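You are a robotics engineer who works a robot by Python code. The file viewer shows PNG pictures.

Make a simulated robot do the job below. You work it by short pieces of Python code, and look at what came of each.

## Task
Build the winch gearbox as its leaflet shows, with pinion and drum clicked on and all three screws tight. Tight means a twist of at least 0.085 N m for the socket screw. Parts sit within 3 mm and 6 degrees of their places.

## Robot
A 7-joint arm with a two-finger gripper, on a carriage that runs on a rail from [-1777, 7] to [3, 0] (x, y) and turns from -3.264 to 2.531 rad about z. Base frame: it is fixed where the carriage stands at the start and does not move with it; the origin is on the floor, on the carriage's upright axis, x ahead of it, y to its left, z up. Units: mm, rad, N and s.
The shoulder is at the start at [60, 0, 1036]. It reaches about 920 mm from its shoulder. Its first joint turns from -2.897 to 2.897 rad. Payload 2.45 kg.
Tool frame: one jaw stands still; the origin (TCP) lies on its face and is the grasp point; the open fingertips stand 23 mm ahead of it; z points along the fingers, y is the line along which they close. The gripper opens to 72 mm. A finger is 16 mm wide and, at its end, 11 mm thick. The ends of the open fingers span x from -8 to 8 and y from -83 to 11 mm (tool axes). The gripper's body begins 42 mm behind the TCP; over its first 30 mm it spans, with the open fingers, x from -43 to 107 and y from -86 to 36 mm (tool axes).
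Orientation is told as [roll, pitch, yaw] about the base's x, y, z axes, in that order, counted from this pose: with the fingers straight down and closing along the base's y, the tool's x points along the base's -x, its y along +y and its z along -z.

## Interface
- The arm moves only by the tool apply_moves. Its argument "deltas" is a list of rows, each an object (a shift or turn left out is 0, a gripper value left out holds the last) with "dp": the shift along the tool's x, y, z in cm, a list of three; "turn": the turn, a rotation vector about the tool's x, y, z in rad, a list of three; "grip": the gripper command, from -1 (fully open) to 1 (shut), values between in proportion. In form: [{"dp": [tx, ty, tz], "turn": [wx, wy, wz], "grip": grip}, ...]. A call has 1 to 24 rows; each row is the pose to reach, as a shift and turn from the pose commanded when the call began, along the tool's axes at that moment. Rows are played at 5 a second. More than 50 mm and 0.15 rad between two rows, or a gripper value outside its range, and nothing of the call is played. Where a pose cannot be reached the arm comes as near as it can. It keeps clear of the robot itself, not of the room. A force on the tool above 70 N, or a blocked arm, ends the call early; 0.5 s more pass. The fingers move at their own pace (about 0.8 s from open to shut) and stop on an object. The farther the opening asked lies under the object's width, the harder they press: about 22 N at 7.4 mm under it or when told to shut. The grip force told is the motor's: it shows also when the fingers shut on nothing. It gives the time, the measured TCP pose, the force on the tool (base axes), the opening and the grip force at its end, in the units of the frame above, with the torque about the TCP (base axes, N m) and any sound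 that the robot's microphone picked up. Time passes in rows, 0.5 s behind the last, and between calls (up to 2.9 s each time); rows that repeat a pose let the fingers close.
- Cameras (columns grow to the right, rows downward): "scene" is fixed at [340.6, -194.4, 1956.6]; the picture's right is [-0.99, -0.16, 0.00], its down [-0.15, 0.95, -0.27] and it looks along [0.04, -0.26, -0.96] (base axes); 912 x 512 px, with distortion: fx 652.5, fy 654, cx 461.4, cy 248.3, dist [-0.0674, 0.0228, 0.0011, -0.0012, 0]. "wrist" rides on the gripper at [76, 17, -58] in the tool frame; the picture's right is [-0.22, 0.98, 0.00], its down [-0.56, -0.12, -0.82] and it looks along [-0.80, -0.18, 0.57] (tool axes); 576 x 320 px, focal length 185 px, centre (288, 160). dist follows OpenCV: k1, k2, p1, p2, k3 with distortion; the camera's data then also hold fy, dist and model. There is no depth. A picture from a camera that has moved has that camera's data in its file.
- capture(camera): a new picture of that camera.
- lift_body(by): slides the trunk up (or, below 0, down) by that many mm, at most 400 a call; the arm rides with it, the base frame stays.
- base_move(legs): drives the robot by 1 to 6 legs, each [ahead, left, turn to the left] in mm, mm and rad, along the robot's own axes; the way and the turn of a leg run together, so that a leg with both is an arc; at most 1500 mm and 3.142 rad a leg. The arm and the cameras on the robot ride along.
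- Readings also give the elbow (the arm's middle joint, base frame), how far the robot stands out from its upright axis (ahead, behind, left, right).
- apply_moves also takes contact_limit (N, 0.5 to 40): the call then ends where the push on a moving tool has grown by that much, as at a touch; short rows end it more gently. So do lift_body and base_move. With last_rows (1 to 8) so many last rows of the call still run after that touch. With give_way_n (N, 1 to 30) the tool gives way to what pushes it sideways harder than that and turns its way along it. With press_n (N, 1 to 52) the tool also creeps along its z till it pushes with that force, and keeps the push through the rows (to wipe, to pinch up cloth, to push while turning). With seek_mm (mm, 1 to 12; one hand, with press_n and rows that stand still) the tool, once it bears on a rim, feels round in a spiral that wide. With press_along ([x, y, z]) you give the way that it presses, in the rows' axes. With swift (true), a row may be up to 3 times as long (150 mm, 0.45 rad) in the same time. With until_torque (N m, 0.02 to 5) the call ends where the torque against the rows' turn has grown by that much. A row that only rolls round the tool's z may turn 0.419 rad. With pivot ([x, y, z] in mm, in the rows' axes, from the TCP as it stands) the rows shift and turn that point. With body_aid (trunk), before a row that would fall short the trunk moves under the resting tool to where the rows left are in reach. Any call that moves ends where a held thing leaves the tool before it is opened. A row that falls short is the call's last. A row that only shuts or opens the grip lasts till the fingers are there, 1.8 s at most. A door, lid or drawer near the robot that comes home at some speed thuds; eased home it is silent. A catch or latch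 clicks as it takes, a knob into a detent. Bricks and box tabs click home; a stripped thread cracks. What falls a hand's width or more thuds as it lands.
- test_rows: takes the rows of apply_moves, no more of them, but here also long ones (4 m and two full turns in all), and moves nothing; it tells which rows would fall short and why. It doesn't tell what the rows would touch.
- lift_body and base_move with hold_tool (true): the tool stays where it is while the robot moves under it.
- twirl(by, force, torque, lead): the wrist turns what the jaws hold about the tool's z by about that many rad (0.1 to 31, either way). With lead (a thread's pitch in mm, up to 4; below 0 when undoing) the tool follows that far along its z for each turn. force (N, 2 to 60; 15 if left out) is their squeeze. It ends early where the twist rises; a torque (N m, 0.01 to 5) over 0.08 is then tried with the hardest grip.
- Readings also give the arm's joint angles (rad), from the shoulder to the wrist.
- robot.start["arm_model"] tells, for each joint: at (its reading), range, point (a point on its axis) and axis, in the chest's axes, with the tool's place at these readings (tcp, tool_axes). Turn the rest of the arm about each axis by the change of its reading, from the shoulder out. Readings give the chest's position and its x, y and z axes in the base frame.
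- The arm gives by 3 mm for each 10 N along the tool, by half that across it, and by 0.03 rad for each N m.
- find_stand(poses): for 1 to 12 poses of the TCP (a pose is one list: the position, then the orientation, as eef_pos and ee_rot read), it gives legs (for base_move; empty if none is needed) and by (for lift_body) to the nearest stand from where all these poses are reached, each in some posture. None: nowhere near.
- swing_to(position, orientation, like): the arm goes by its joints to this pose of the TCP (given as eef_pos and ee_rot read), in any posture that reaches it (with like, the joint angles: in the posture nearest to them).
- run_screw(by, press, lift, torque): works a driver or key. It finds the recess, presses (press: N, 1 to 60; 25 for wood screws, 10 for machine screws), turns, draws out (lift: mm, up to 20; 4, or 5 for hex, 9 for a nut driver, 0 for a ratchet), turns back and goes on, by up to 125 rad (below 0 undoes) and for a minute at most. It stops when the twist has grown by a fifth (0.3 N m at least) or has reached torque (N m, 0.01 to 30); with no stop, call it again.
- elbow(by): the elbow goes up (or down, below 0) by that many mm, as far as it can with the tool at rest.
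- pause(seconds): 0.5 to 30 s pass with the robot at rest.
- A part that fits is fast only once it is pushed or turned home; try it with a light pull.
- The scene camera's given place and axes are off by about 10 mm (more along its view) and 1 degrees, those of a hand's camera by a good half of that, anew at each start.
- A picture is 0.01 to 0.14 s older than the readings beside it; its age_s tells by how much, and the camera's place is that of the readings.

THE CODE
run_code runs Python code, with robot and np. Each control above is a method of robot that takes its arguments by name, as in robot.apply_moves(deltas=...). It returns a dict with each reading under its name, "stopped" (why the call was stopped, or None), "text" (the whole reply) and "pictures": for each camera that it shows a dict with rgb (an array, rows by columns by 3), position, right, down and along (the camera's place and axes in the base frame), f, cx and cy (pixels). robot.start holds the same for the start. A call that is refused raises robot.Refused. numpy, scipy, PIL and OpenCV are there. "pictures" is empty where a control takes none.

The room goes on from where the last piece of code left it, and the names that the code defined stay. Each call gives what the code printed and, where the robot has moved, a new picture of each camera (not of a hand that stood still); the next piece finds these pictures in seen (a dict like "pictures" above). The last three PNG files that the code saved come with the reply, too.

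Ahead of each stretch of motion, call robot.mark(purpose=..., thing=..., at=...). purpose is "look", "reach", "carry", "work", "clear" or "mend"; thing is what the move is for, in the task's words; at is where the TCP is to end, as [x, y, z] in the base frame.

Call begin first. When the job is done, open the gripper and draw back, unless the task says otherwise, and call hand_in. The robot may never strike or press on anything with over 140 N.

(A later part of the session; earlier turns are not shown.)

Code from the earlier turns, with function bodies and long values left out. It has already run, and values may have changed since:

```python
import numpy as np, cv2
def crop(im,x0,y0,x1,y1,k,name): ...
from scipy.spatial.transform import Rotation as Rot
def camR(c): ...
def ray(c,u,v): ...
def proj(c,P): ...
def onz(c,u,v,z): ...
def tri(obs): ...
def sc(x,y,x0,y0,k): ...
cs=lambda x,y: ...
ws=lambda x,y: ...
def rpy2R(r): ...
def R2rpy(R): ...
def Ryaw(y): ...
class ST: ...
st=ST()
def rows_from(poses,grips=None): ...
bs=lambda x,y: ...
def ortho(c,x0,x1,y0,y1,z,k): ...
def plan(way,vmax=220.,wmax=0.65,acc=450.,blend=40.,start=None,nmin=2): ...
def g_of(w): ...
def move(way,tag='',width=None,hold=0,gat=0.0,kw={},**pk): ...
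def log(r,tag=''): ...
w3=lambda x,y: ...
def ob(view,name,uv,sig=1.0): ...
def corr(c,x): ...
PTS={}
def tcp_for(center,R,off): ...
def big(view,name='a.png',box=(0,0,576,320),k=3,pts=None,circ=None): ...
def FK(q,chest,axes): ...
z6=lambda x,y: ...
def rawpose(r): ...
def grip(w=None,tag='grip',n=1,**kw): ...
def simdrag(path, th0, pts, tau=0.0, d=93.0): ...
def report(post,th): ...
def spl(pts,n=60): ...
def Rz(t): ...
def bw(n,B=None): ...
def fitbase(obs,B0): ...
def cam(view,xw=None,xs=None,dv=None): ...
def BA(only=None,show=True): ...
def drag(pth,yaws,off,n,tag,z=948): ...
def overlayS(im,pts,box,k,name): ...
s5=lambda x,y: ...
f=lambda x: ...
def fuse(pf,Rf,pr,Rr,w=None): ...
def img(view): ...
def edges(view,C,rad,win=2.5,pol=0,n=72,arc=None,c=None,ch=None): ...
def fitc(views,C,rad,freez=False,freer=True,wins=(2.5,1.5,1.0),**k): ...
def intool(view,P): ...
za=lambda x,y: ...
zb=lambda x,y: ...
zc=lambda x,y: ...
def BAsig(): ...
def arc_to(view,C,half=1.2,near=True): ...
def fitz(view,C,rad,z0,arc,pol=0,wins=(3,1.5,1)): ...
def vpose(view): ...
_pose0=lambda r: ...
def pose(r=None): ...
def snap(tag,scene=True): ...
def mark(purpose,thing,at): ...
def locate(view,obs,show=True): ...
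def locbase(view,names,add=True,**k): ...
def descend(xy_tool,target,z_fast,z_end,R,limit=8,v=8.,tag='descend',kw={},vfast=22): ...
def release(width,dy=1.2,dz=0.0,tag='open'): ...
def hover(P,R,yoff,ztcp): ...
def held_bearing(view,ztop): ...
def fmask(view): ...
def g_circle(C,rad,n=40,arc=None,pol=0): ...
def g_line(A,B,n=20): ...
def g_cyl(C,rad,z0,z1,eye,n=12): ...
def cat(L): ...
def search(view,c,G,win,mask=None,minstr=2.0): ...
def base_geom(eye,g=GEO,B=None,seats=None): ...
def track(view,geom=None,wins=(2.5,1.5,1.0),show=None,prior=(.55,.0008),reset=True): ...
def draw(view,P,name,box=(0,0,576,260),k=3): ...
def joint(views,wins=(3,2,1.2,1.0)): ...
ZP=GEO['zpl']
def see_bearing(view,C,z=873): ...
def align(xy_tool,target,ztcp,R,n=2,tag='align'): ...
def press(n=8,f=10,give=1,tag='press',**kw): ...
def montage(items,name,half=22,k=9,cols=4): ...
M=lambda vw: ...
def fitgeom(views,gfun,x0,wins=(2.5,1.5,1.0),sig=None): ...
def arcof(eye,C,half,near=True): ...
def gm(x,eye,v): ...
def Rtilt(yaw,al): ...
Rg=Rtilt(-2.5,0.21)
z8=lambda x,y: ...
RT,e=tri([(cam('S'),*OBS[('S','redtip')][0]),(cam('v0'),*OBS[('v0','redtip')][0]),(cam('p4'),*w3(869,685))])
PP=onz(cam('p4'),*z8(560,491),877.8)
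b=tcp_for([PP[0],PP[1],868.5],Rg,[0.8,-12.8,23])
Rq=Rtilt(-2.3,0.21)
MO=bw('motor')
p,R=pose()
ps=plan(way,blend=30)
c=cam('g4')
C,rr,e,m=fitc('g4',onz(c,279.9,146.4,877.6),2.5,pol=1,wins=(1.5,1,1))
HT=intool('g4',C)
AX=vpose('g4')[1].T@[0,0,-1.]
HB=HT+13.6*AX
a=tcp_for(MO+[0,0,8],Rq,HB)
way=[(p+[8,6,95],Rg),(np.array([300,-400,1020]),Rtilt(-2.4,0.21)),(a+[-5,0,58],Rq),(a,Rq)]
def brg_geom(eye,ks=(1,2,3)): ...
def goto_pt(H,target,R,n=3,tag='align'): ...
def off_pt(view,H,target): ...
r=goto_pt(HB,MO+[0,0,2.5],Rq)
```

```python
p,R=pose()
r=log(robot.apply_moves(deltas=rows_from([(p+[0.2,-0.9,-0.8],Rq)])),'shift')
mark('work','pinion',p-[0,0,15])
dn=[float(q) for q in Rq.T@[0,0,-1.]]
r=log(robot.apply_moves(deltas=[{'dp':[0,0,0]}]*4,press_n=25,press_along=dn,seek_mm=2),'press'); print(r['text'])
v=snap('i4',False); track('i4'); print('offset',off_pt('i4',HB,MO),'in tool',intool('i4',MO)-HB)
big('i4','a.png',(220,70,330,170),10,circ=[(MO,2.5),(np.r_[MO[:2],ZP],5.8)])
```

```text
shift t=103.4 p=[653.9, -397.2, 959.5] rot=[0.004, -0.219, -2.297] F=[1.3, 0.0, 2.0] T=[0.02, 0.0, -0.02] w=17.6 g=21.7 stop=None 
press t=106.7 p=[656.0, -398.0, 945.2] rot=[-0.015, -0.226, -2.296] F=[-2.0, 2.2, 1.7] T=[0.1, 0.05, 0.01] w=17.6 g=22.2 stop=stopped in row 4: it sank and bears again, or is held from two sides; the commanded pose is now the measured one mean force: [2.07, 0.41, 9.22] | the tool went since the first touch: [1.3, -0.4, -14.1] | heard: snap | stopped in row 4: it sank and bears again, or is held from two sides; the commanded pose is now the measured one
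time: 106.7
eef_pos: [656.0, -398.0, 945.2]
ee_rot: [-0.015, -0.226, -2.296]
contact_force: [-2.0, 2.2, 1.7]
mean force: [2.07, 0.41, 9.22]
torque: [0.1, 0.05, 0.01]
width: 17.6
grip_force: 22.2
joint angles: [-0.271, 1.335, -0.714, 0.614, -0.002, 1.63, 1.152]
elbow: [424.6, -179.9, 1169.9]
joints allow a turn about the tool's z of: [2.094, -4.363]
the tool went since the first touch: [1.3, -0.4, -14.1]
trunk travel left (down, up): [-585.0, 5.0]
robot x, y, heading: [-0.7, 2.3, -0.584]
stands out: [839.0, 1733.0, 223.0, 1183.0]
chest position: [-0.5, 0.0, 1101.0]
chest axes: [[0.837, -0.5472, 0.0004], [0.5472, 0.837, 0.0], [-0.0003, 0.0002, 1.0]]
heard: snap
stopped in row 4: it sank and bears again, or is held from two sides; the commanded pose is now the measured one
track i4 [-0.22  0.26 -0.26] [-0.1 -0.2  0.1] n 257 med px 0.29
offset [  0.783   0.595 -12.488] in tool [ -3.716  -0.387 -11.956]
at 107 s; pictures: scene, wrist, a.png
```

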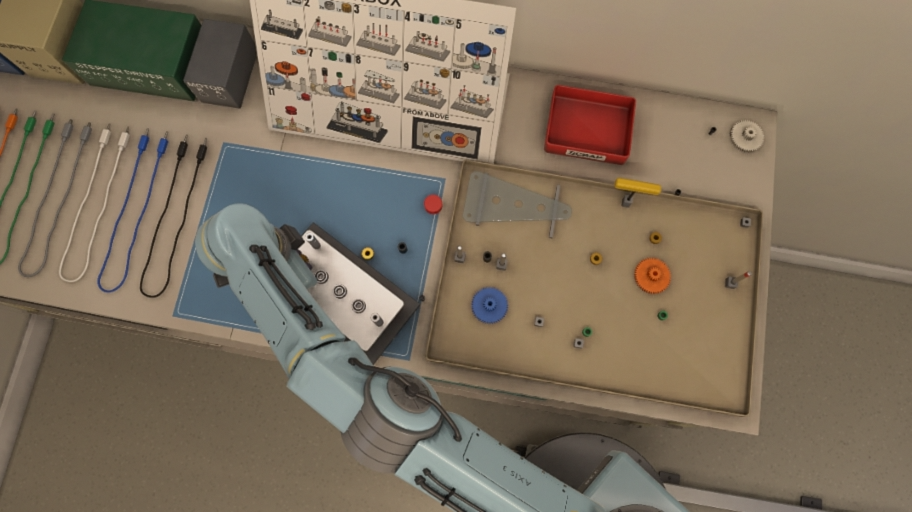

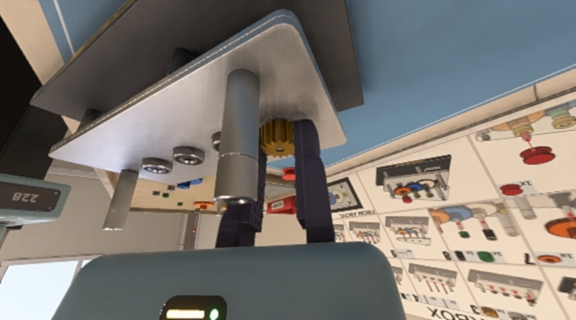

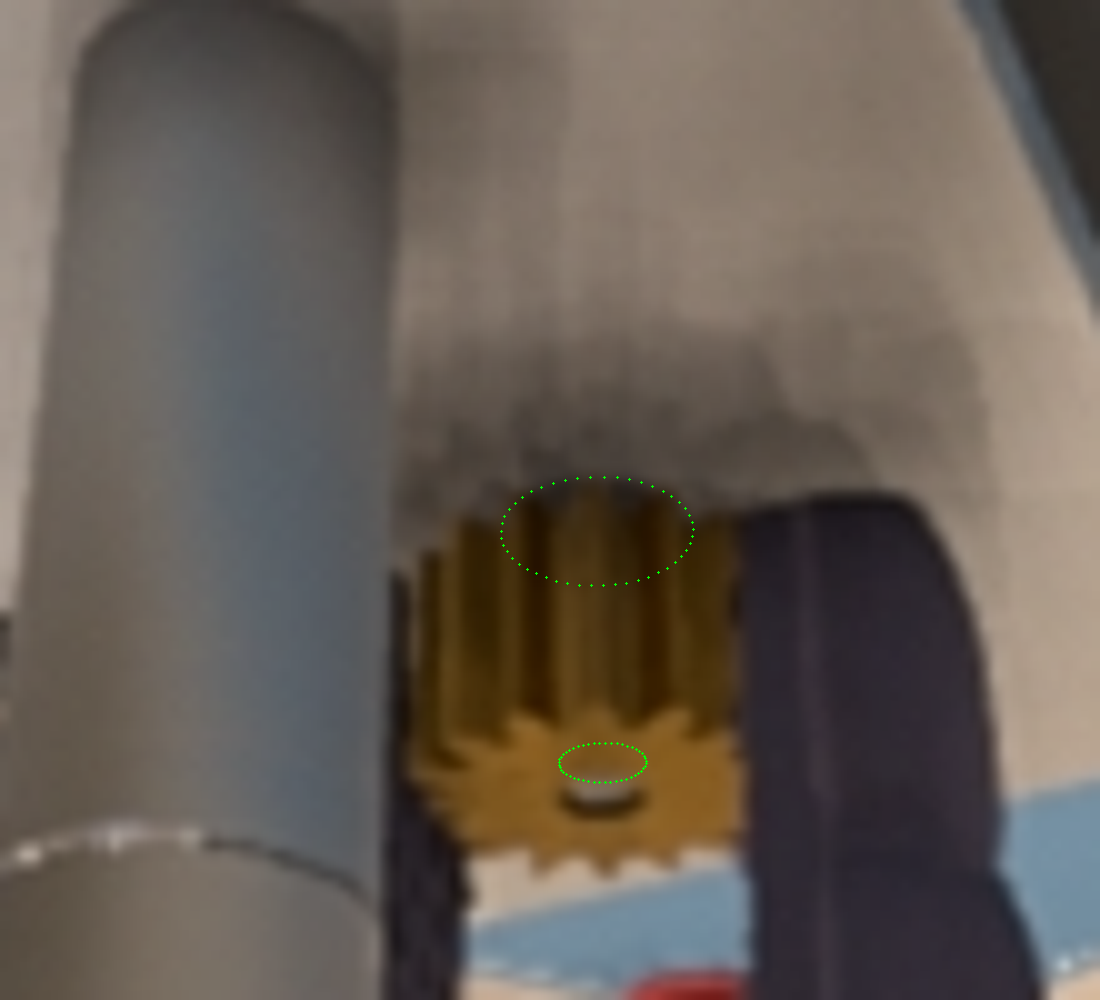

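```python
p,R=pose()
r=log(robot.apply_moves(deltas=rows_from([(p+[0,0,1.3],R),(p+[0,0,2.6],R),(p+[0,0,2.6],R),(p+[0,0,2.6],R)])),'pull')
v=snap('i4b',False); track('i4b'); print('offset',off_pt('i4b',HB,MO))
c=cam('i4b'); d=ray(c,*sc(604,797,220,70,10)); o=c['position']; t=((MO-o)[:2]@d[:2])/(d[:2]@d[:2]); print('pinion top z',(o+t*d))
big('i4b','a.png',(220,70,330,170),8,circ=[(MO,2.5)])
```

```text
pull t=107.5 p=[656.0, -398.0, 945.2] rot=[-0.015, -0.226, -2.298] F=[-3.0, 4.3, -3.5] T=[0.06, 0.02, 0.02] w=17.6 g=21.8 stop=None mean force: [-3.99, 3.82, -3.06]
track i4b [-0.12  0.54 -0.45] [ 0.1 -0.1  0.7] n 262 med px 0.29
offset [  0.763   0.569 -12.472]
pinion top z [ 646.277 -393.972  932.674]
at 108 s; pictures: scene, wrist, a.png
```

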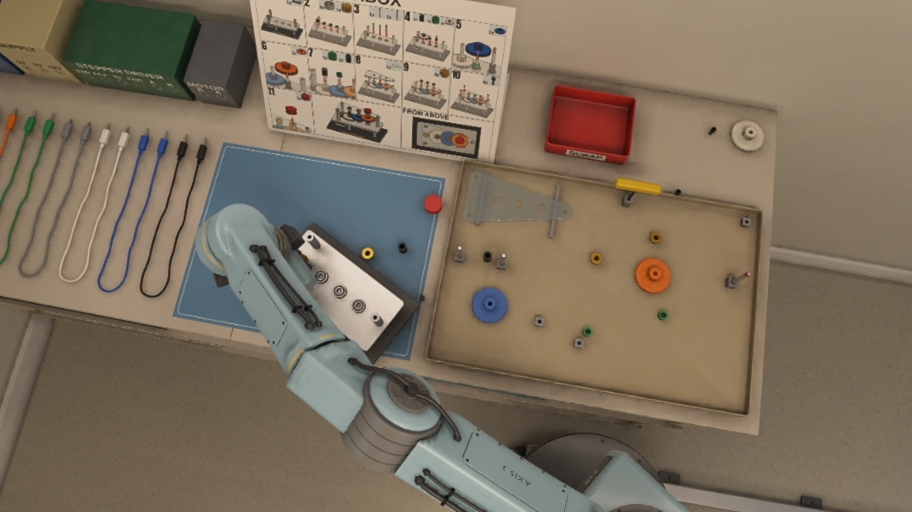

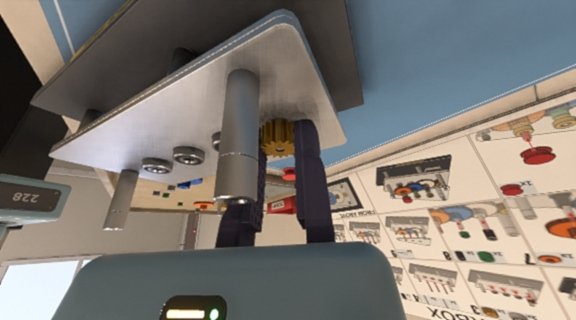

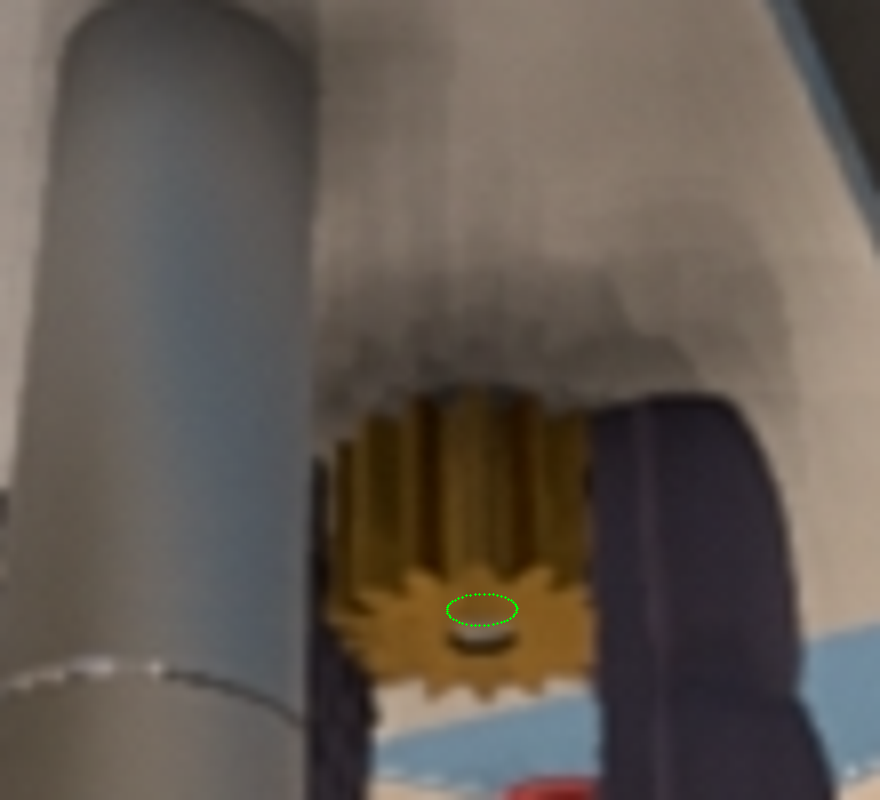

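```python
_move0=move
def move(way,*a,**k):
    r=_move0(way,*a,**k); st.plan=(np.array(way[-1][0],float),way[-1][1]); st.plan_r=r; return r
def base_est(k=0.6):
    p,R=pose()
    if getattr(st,'plan_r',None) is st.r and not st.r['stopped']:
        pp,Rp_=st.plan; return k*p+(1-k)*pp,Rot.from_matrix(np.array([R,Rp_])).mean(weights=[k,1-k]).as_matrix()
    return p,R
def rows_from(poses,grips=None):
    p0,Rr=base_est(); rows=[]
    for i,(p,R) in enumerate(poses):
        row={'dp':[float(v) for v in Rr.T@(np.array(p)-p0)/10],'turn':[float(v) for v in Rot.from_matrix(Rr.T@R).as_rotvec()]}
        if grips is not None and grips[i] is not None: row['grip']=float(grips[i])
        rows.append(row)
    return rows
p,R=pose(); mark('clear','pinion',p+[0,0,60])
r=release(26,dy=1.2,dz=0)
Rs=Ryaw(-1.85); SH=PTS['sh1'].copy()
a=tcp_for(SH,Rs,[0,-8,33]); mark('reach','shaft',tcp_for(SH,Rs,[0,-4,-7]))
p,R=pose()
r=move([(p+[0,0,68],Rq),(a+[30,8,45],Rs),(a,Rs)],'over sh1',hold=1,blend=30,width=18,gat=0.4)
v=snap('p5'); big('p5','a.png',circ=[(SH,3),(PTS['sh2'],3)]); big('p5','b.png',(220,30,340,150),8,circ=[(SH,3)]); crop(v['s']['rgb'],250,210,440,380,6,'c.png')
```

```text
open t=108.7 p=[656.8, -399.0, 945.6] rot=[-0.015, -0.226, -2.298] F=[0.5, 0.0, 0.1] T=[-0.01, 0.0, -0.01] w=25.6 g=0.2 stop=None 
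over sh1 t=111.4 p=[403.3, -464.1, 964.6] rot=[0.002, -0.001, -1.85] F=[-0.6, -0.1, -0.7] T=[0.03, -0.02, 0.02] w=17.8 g=0.0 stop=None
at 111 s; pictures: scene, wrist, a.png, b.png, c.png
```

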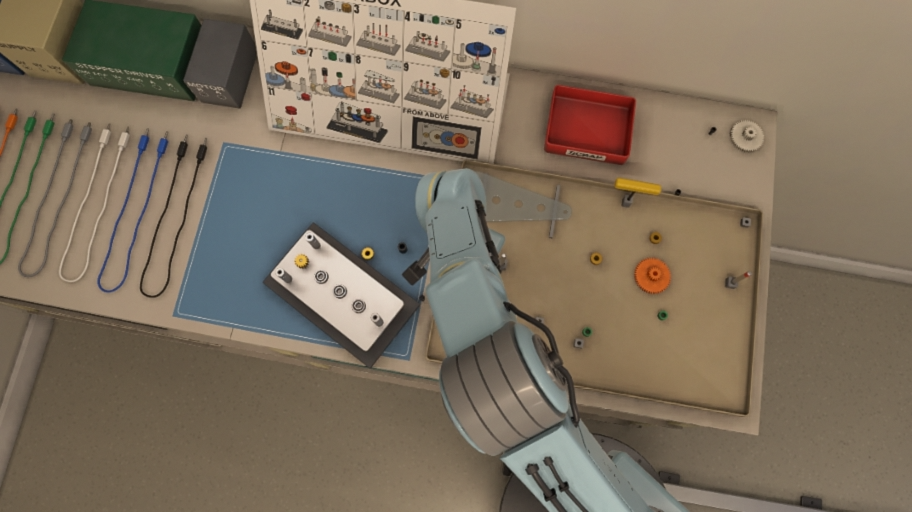

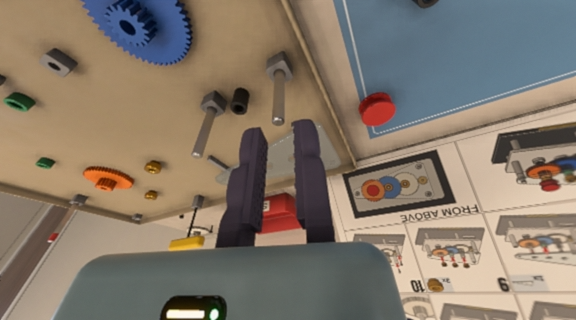

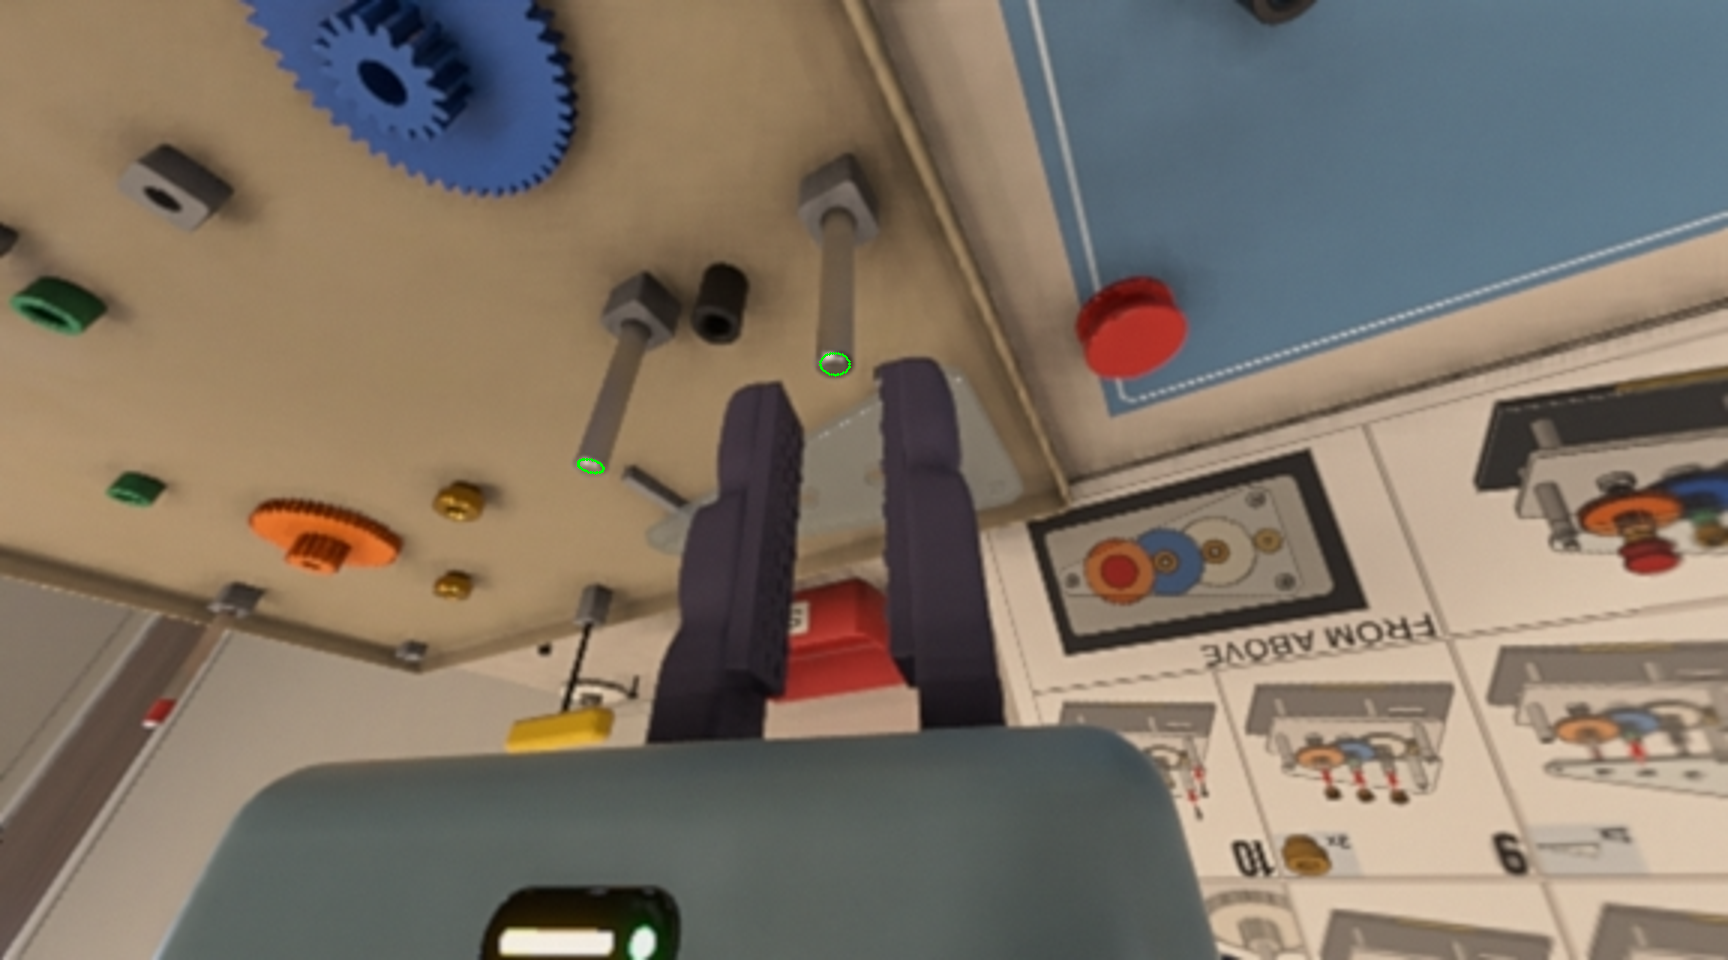

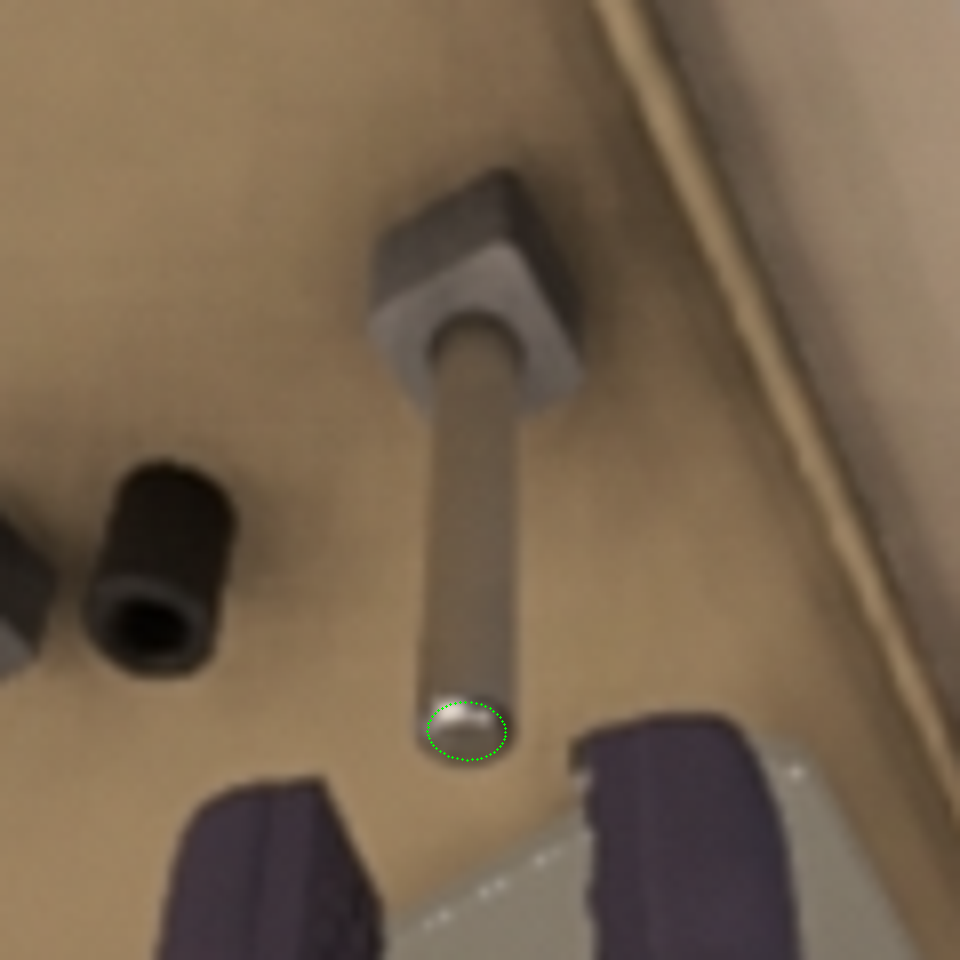

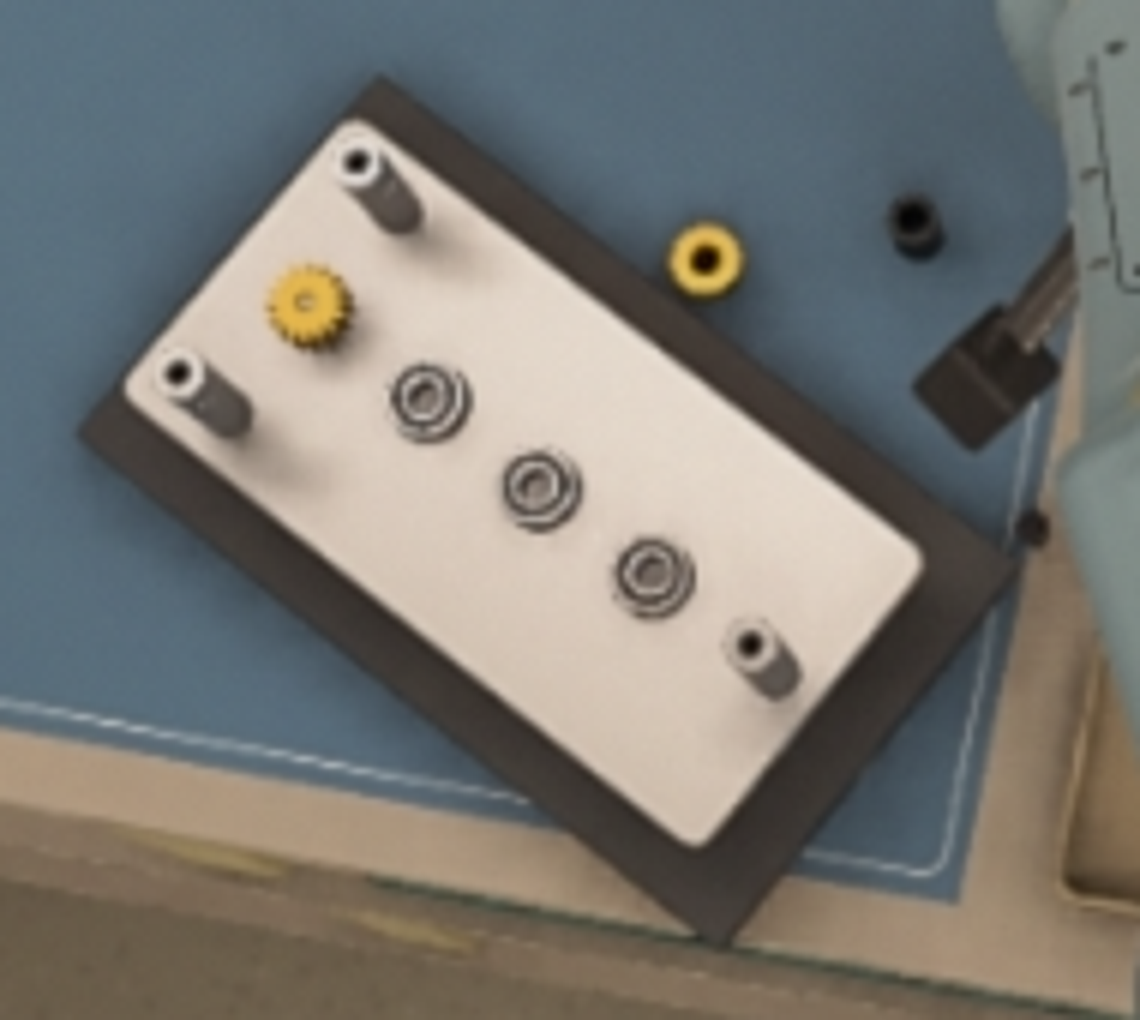

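```python
def gshaft(x,eye,v,z0=884):
    C=np.array(x[:3]); return cat([g_cyl(C,x[3],z0,x[2]-2,eye,14),g_circle(C-[0,0,0.7],x[3]-0.3,8,arcof(eye,C,1.0,False))])
for n in ['sh1','sh2']:
    print(n,fitgeom(['p5','v9','v1'],gshaft,[*PTS[n],3.8]), fitgeom(['p5'],gshaft,[*PTS[n],3.8],sig=[3,3,.01,3]))
print('holder',tri([(cam('p5'),*sc(477,350,220,30,8)),(cam('v9'),*w3(668,598)),(cam('v1'),*w3(1059,366))]))
print('blk2',tri([(cam('p5'),*sc(154,625,220,30,8)),(cam('S'),*cs(270,700))]))
print('red',fitgeom(['p4','g4','v0'],gshaft,[*RT,3.8]))
```

```text
sh1 (array([ 394.096, -460.218,  932.479,    3.984]), np.int64(101), 0.19) (array([ 393.812, -460.754,  931.856,    4.035]), np.int64(36), 0.1)
sh2 (array([ 321.025, -459.865,  930.268,    3.826]), np.int64(99), 0.13) (array([ 322.947, -458.812,  931.704,    3.842]), np.int64(35), 0.09)
holder (array([ 394.259, -459.52 ,  879.334]), [array([-0.2,  0.4]), array([0.3, 0.2]), array([ 0.1, -0.3])])
blk2 (array([ 347.954, -467.871,  883.752]), [array([0.4, 0.3]), array([0.1, 0.3])])
red (array([ -74.365, -494.723,  946.422,    3.669]), np.int64(61), 0.13)
at 111 s; pictures: none, as the robot has not moved
```

```python
SH=np.array([393.9,-460.6,931.8])
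r=move([(tcp_for(SH,Rs,[0,-7,18]),Rs),(tcp_for(SH,Rs,[0,-4.4,-3.5]),Rs)],'down',vmax=60,width=14,blend=10)
r=grip()
v=snap('g5',False)
x,n,e=fitgeom(['g5'],lambda x,eye,v: gshaft(x,eye,v),[*SH,3.95],sig=[3,3,.01,.3]); print(x,n,e,intool('g5',x[:3]))
HS=intool('g5',[x[0],x[1],863.5]); print('bottom in tool',HS)
B1=bw([0,-40,ZP+6.3]); a=tcp_for(B1+[0,0,8],Rs,HS); mark('carry','shaft',a-[0,0,17])
p,R=pose()
r=move([(p+[0,0,112],Rs),(a+[0,0,48],Rs),(a,Rs)],'over brg1',hold=1,blend=28)
v=snap('h5',False); st.extra=lambda eye: brg_geom(eye); track('h5',show='b.png')
big('g5','a.png',(220,60,340,200),6,circ=[(x[:3],4),([x[0],x[1],879.5],4)]); big('h5','c.png',(220,40,340,200),7,circ=[(B1,4),(pose()[0]+pose()[1]@HS,4)])
print(off_pt('h5',HS,B1))
```

```text
down t=112.6 p=[396.3, -460.6, 929.6] rot=[-0.003, 0.006, -1.851] F=[0.5, 0.8, 0.3] T=[-0.02, 0.0, -0.01] w=13.7 g=0.1 stop=None 
grip t=113.1 p=[396.4, -460.5, 929.5] rot=[-0.001, 0.006, -1.851] F=[0.3, 0.4, -0.1] T=[0.01, 0.01, -0.01] w=8.0 g=21.9 stop=None mean force: [0.18, -0.19, 0.12]
[ 392.87  -459.991  931.8      3.96 ] 7 0.11 [-0.338 -3.796 -3.554]
bottom in tool [-0.7   -3.739 64.745]
over brg1 t=115.9 p=[614.2, -375.4, 993.9] rot=[0.003, -0.003, -1.848] F=[0.9, -0.2, -0.3] T=[0.01, 0.0, -0.04] w=8.0 g=22.1 stop=None 
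track h5 [1.09 1.11 0.75] [ 0.4 -0.6 -0.2] n 361 med px 0.3
[1.55  1.178 8.07 ]
at 116 s; pictures: scene, wrist, b.png, a.png, c.png
```

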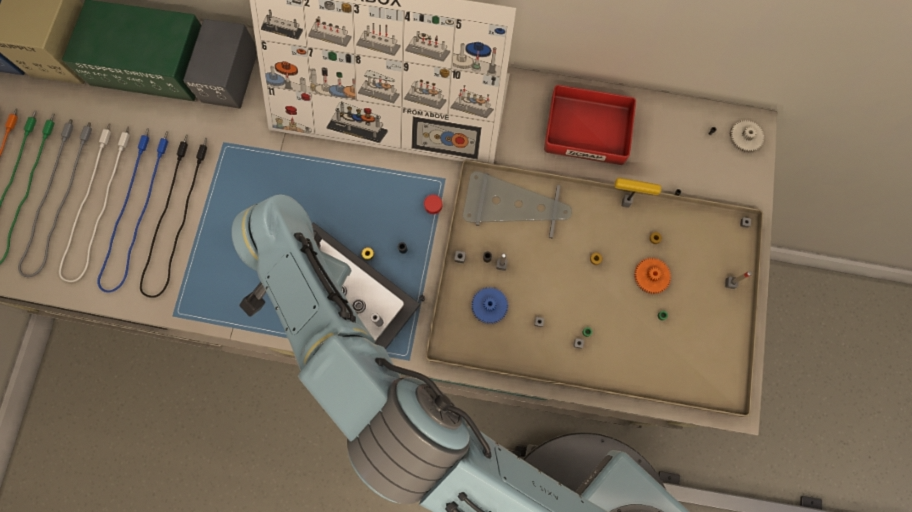

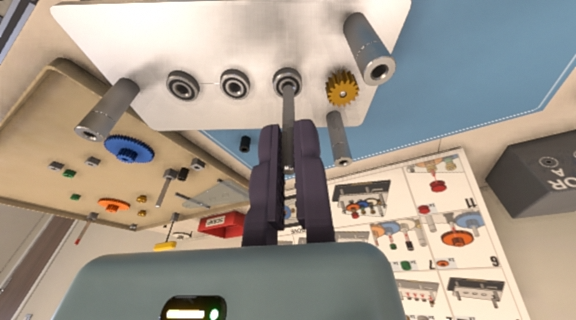

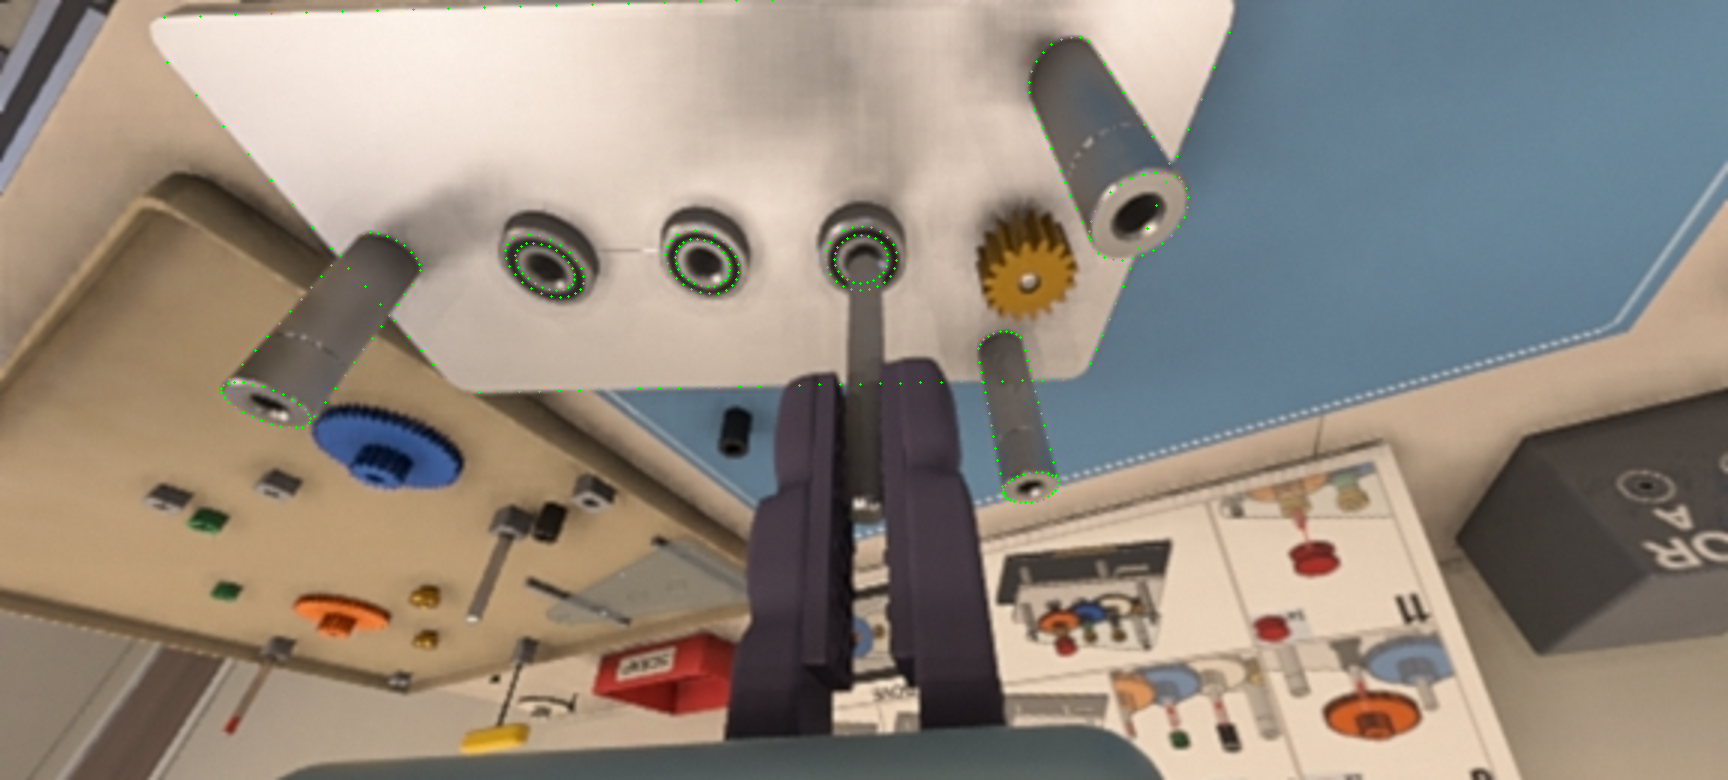

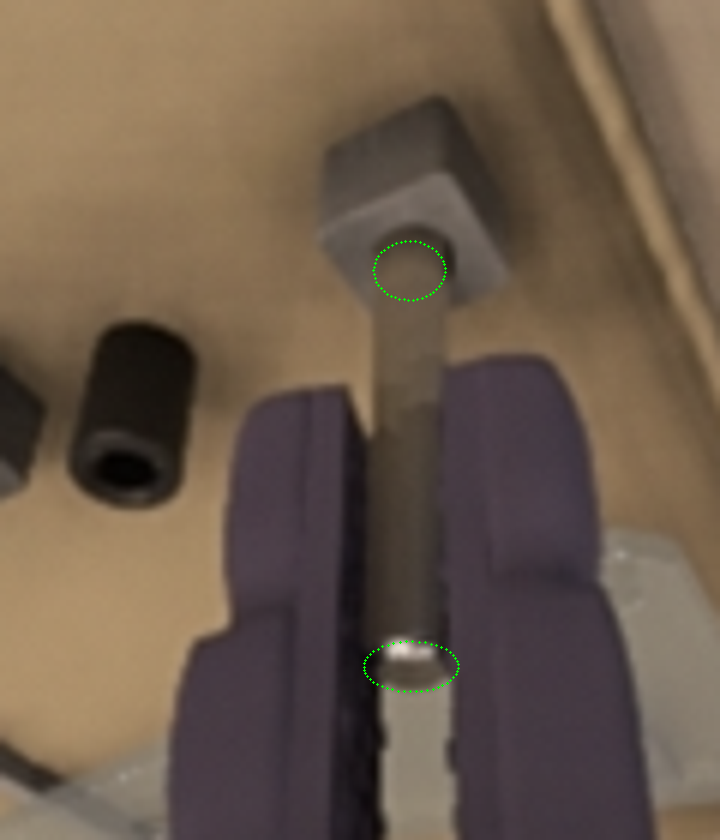

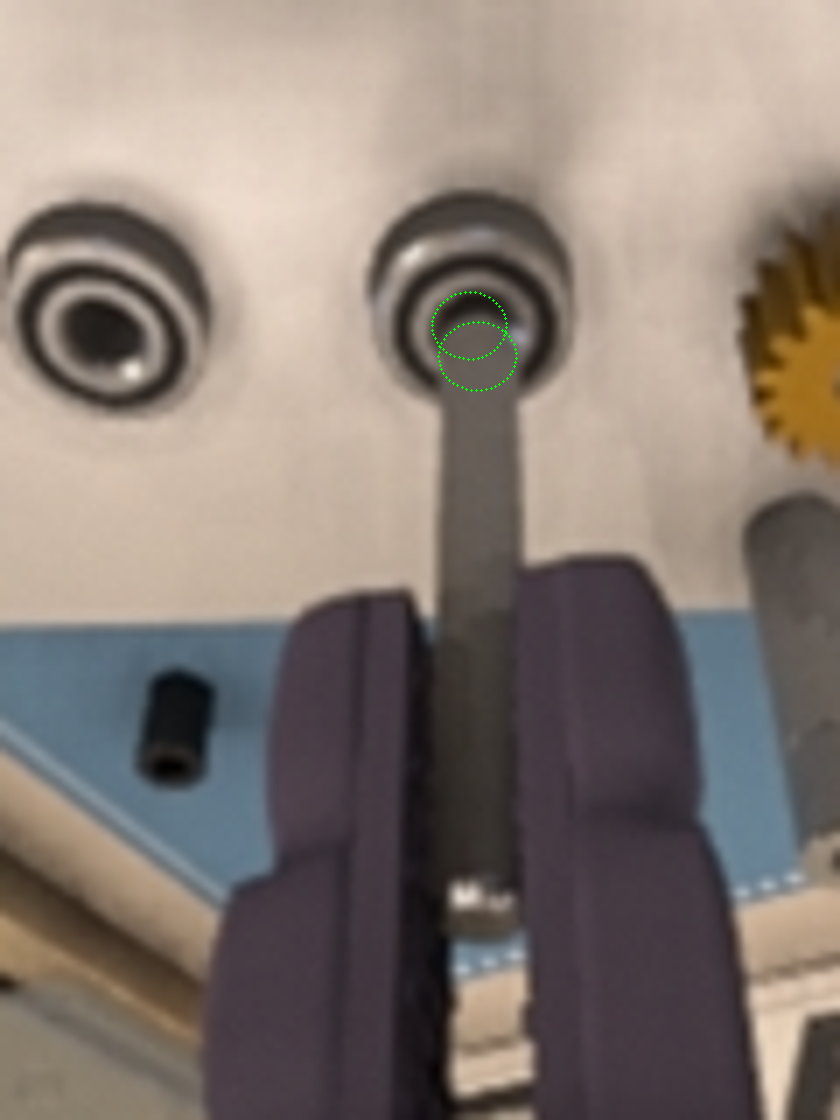

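```python
r=goto_pt(HS,B1+[0,0,1.5],Rs)
mark('work','shaft',pose()[0]-[0,0,11])
r=press(9,7)
v=snap('i5',False); track('i5'); print(off_pt('i5',HS,B1))
big('i5','c.png',(220,40,340,200),7,circ=[(B1,4),(pose()[0]+pose()[1]@HS+[0,0,68.3],4)])
```

```text
align t=116.8 p=[614.3, -376.5, 986.0] rot=[0.003, -0.003, -1.848] F=[0.1, 0.3, -0.7] T=[-0.01, 0.01, 0.0] w=8.0 g=21.5 stop=None 
press t=118.8 p=[613.1, -376.2, 977.3] rot=[0.004, -0.003, -1.848] F=[-0.4, 0.2, 5.9] T=[0.02, 0.01, -0.01] w=8.0 g=21.2 stop=None mean force: [-0.6, -0.07, 3.43]
track i5 [0.7  0.25 0.14] [ 0.1 -0.9  0.1] n 369 med px 0.27
[ 0.182 -0.401 -9.722]
at 119 s; pictures: scene, wrist, c.png
```

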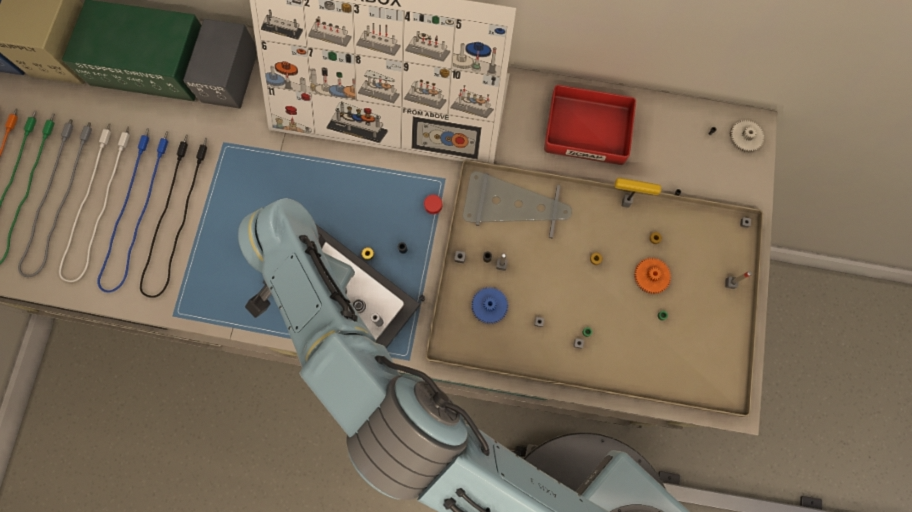

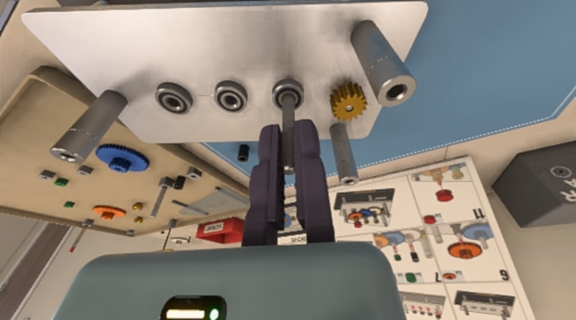

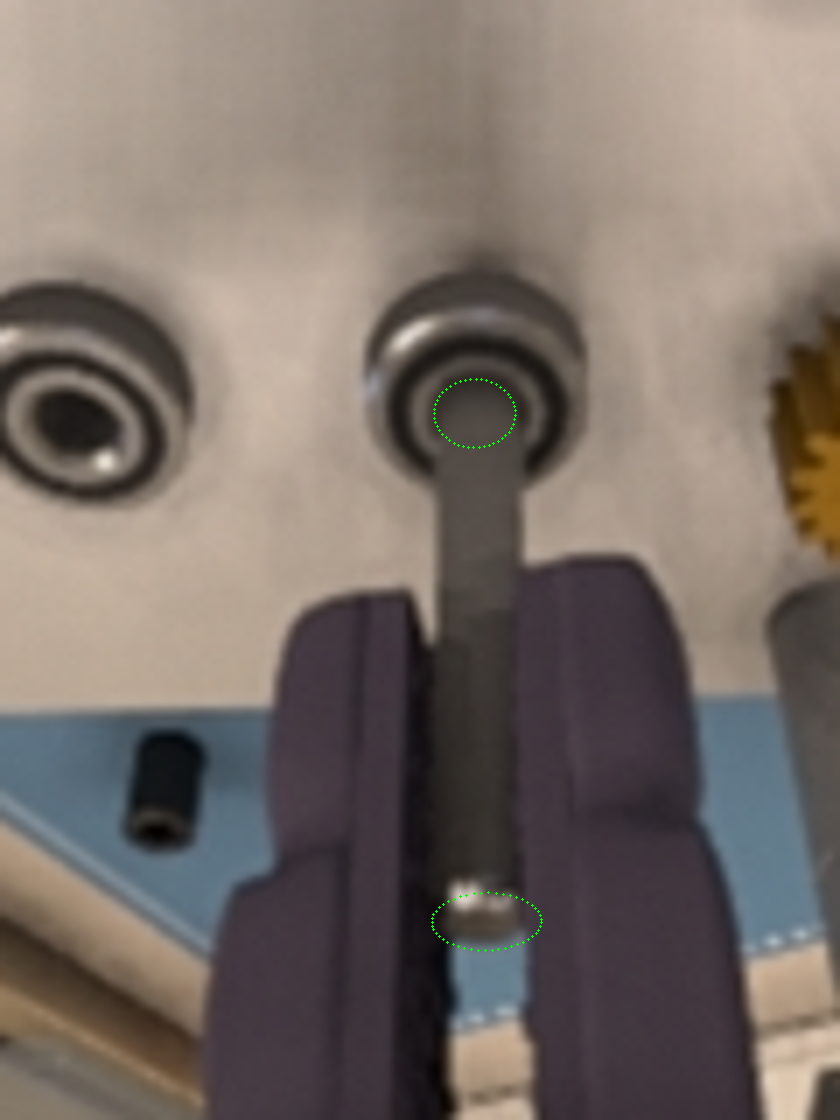

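```python
p,R=pose(); mark('clear','shaft',p+[0,0,45])
r=release(18,dy=4,dz=1.5)
SH=np.array([321.5,-459.8,931.5]); a=tcp_for(SH,Rs,[0,-8,33]); mark('reach','shaft',tcp_for(SH,Rs,[0,-4,-3.5]))
p,R=pose()
r=move([(p+[0,0,52],Rs),(a+[30,8,50],Rs),(a,Rs)],'over sh2',hold=1,blend=18)
v=snap('p6'); big('p6','b.png',(220,30,340,150),7,circ=[(SH,4)]); crop(v['s']['rgb'],250,210,440,380,5,'c.png')
x,n,e=fitgeom(['p6'],gshaft,[*SH,3.95],sig=[3,3,.01,.3]); print(x,n,e); SH=x[:3]
```

```text
open t=119.7 p=[618.6, -377.4, 973.4] rot=[-0.003, 0.0, -1.851] F=[0.2, 0.0, -1.3] T=[0.0, 0.03, 0.0] w=17.6 g=0.0 stop=None 
over sh2 t=122.5 p=[328.8, -463.7, 963.9] rot=[0.0, 0.003, -1.85] F=[-0.3, 0.1, -0.8] T=[0.01, -0.01, 0.01] w=17.6 g=0.0 stop=None 
[ 320.948 -460.136  931.5      4.04 ] 35 0.08
at 123 s; pictures: scene, wrist, b.png, c.png
```

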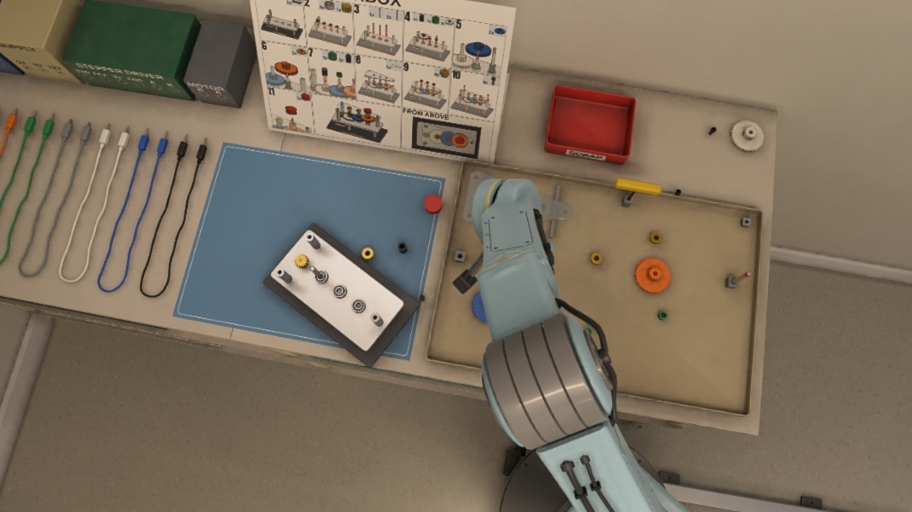

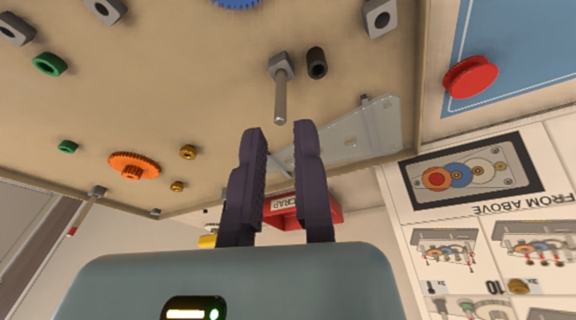

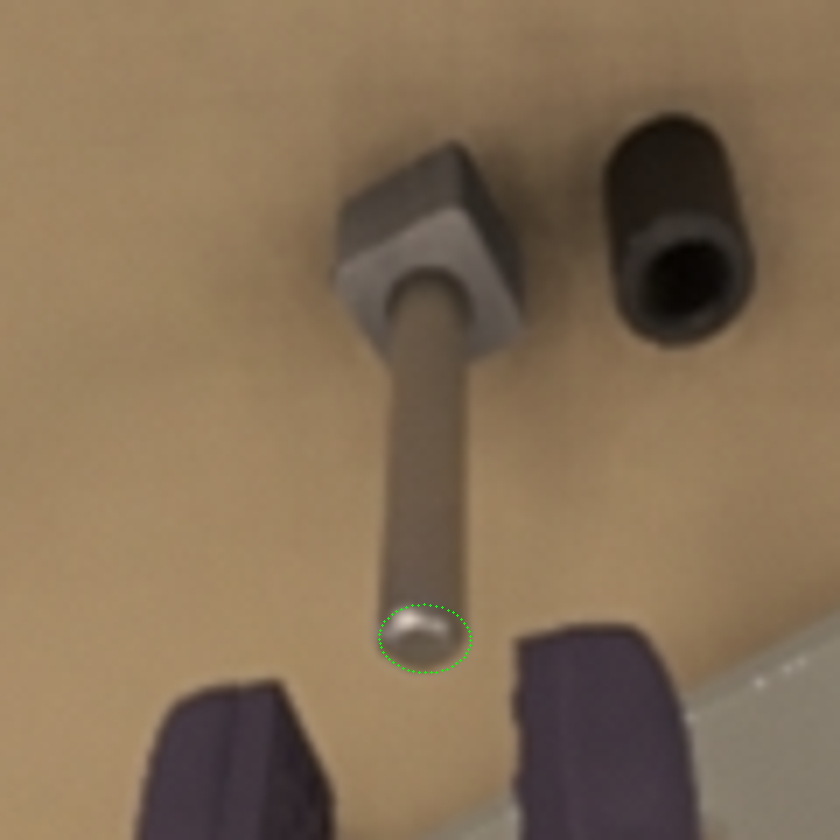

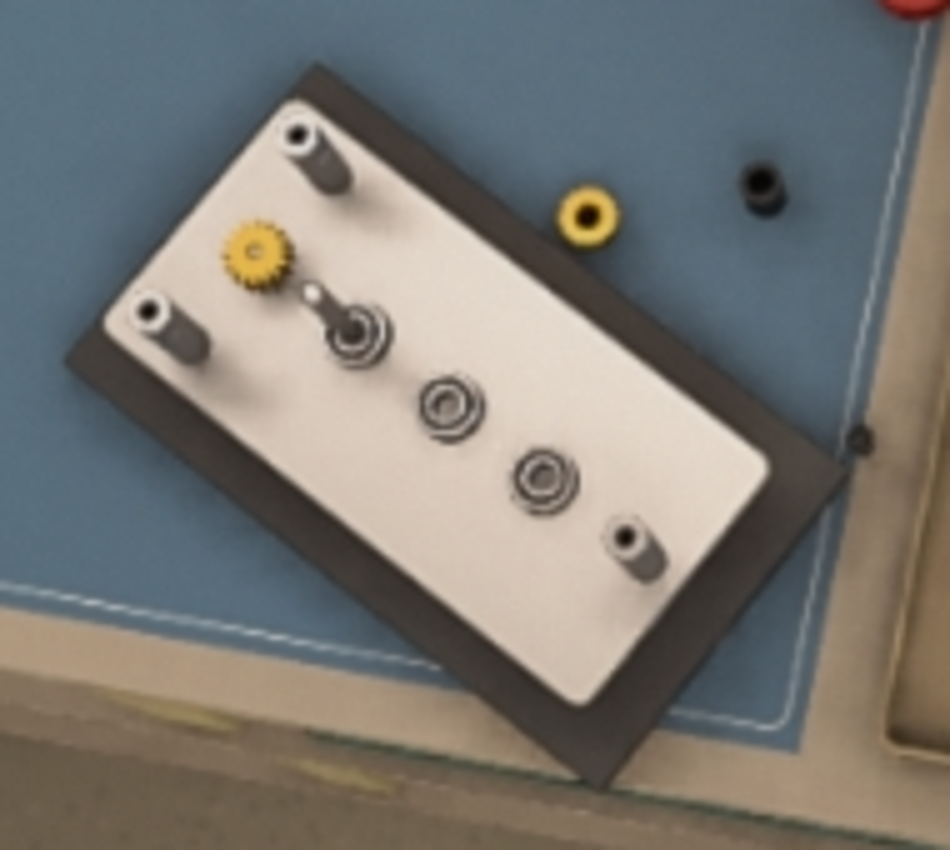

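```python
def take_shaft(SH,tag,L,deep=-3.5):
    r=move([(tcp_for(SH,Rs,[0,-7,18]),Rs),(tcp_for(SH,Rs,[0,-4.4,deep]),Rs)],'down',vmax=60,width=14,blend=10)
    r=grip(); snap(tag,False)
    t=intool(tag,SH); HS=np.array([t[0],-3.8,t[2]])+L*(vpose(tag)[1].T@[0,0,-1.])*[1,0,1]; print('top',t,'bottom',HS); return HS
HS=take_shaft(SH,'g6',68)
B2=bw([0,0,ZP+6.3]); a=tcp_for(B2+[0,0,8],Rs,HS); mark('carry','shaft',a-[0,0,17])
p,R=pose()
r=move([(p+[0,0,85],Rs),(a+[0,0,28],Rs),(a,Rs)],'over brg2',hold=1,blend=28)
v=snap('h6',False); st.extra=lambda eye: brg_geom(eye,(3,)); track('h6')
big('h6','c.png',(200,40,380,200),6,circ=[(B2,4),(pose()[0]+pose()[1]@HS,4),(pose()[0]+pose()[1]@HS+[0,0,67.5],4),(bw([0,-40,979]),4)])
print(off_pt('h6',HS,B2))
```

```text
down t=123.7 p=[325.3, -460.8, 930.5] rot=[0.0, 0.003, -1.85] F=[0.2, -0.4, 0.2] T=[-0.03, -0.03, 0.0] w=13.7 g=0.0 stop=None 
grip t=124.5 p=[325.0, -460.8, 930.6] rot=[-0.002, 0.003, -1.85] F=[-1.0, 0.7, -0.3] T=[0.03, -0.01, -0.01] w=8.2 g=22.0 stop=None mean force: [-0.41, 0.09, -0.08]
top [-0.873 -3.725 -1.188] bottom [-0.953 -3.8   66.812]
over brg2 t=127.4 p=[577.9, -360.5, 995.0] rot=[0.0, 0.003, -1.85] F=[0.3, -0.4, 0.0] T=[0.02, -0.01, 0.0] w=8.2 g=21.9 stop=None 
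track h6 [0.89 0.69 0.41] [ 0.2 -0.7 -0.4] n 269 med px 0.21
[ 1.243 -1.708  6.803]
at 127 s; pictures: scene, wrist, c.png
```

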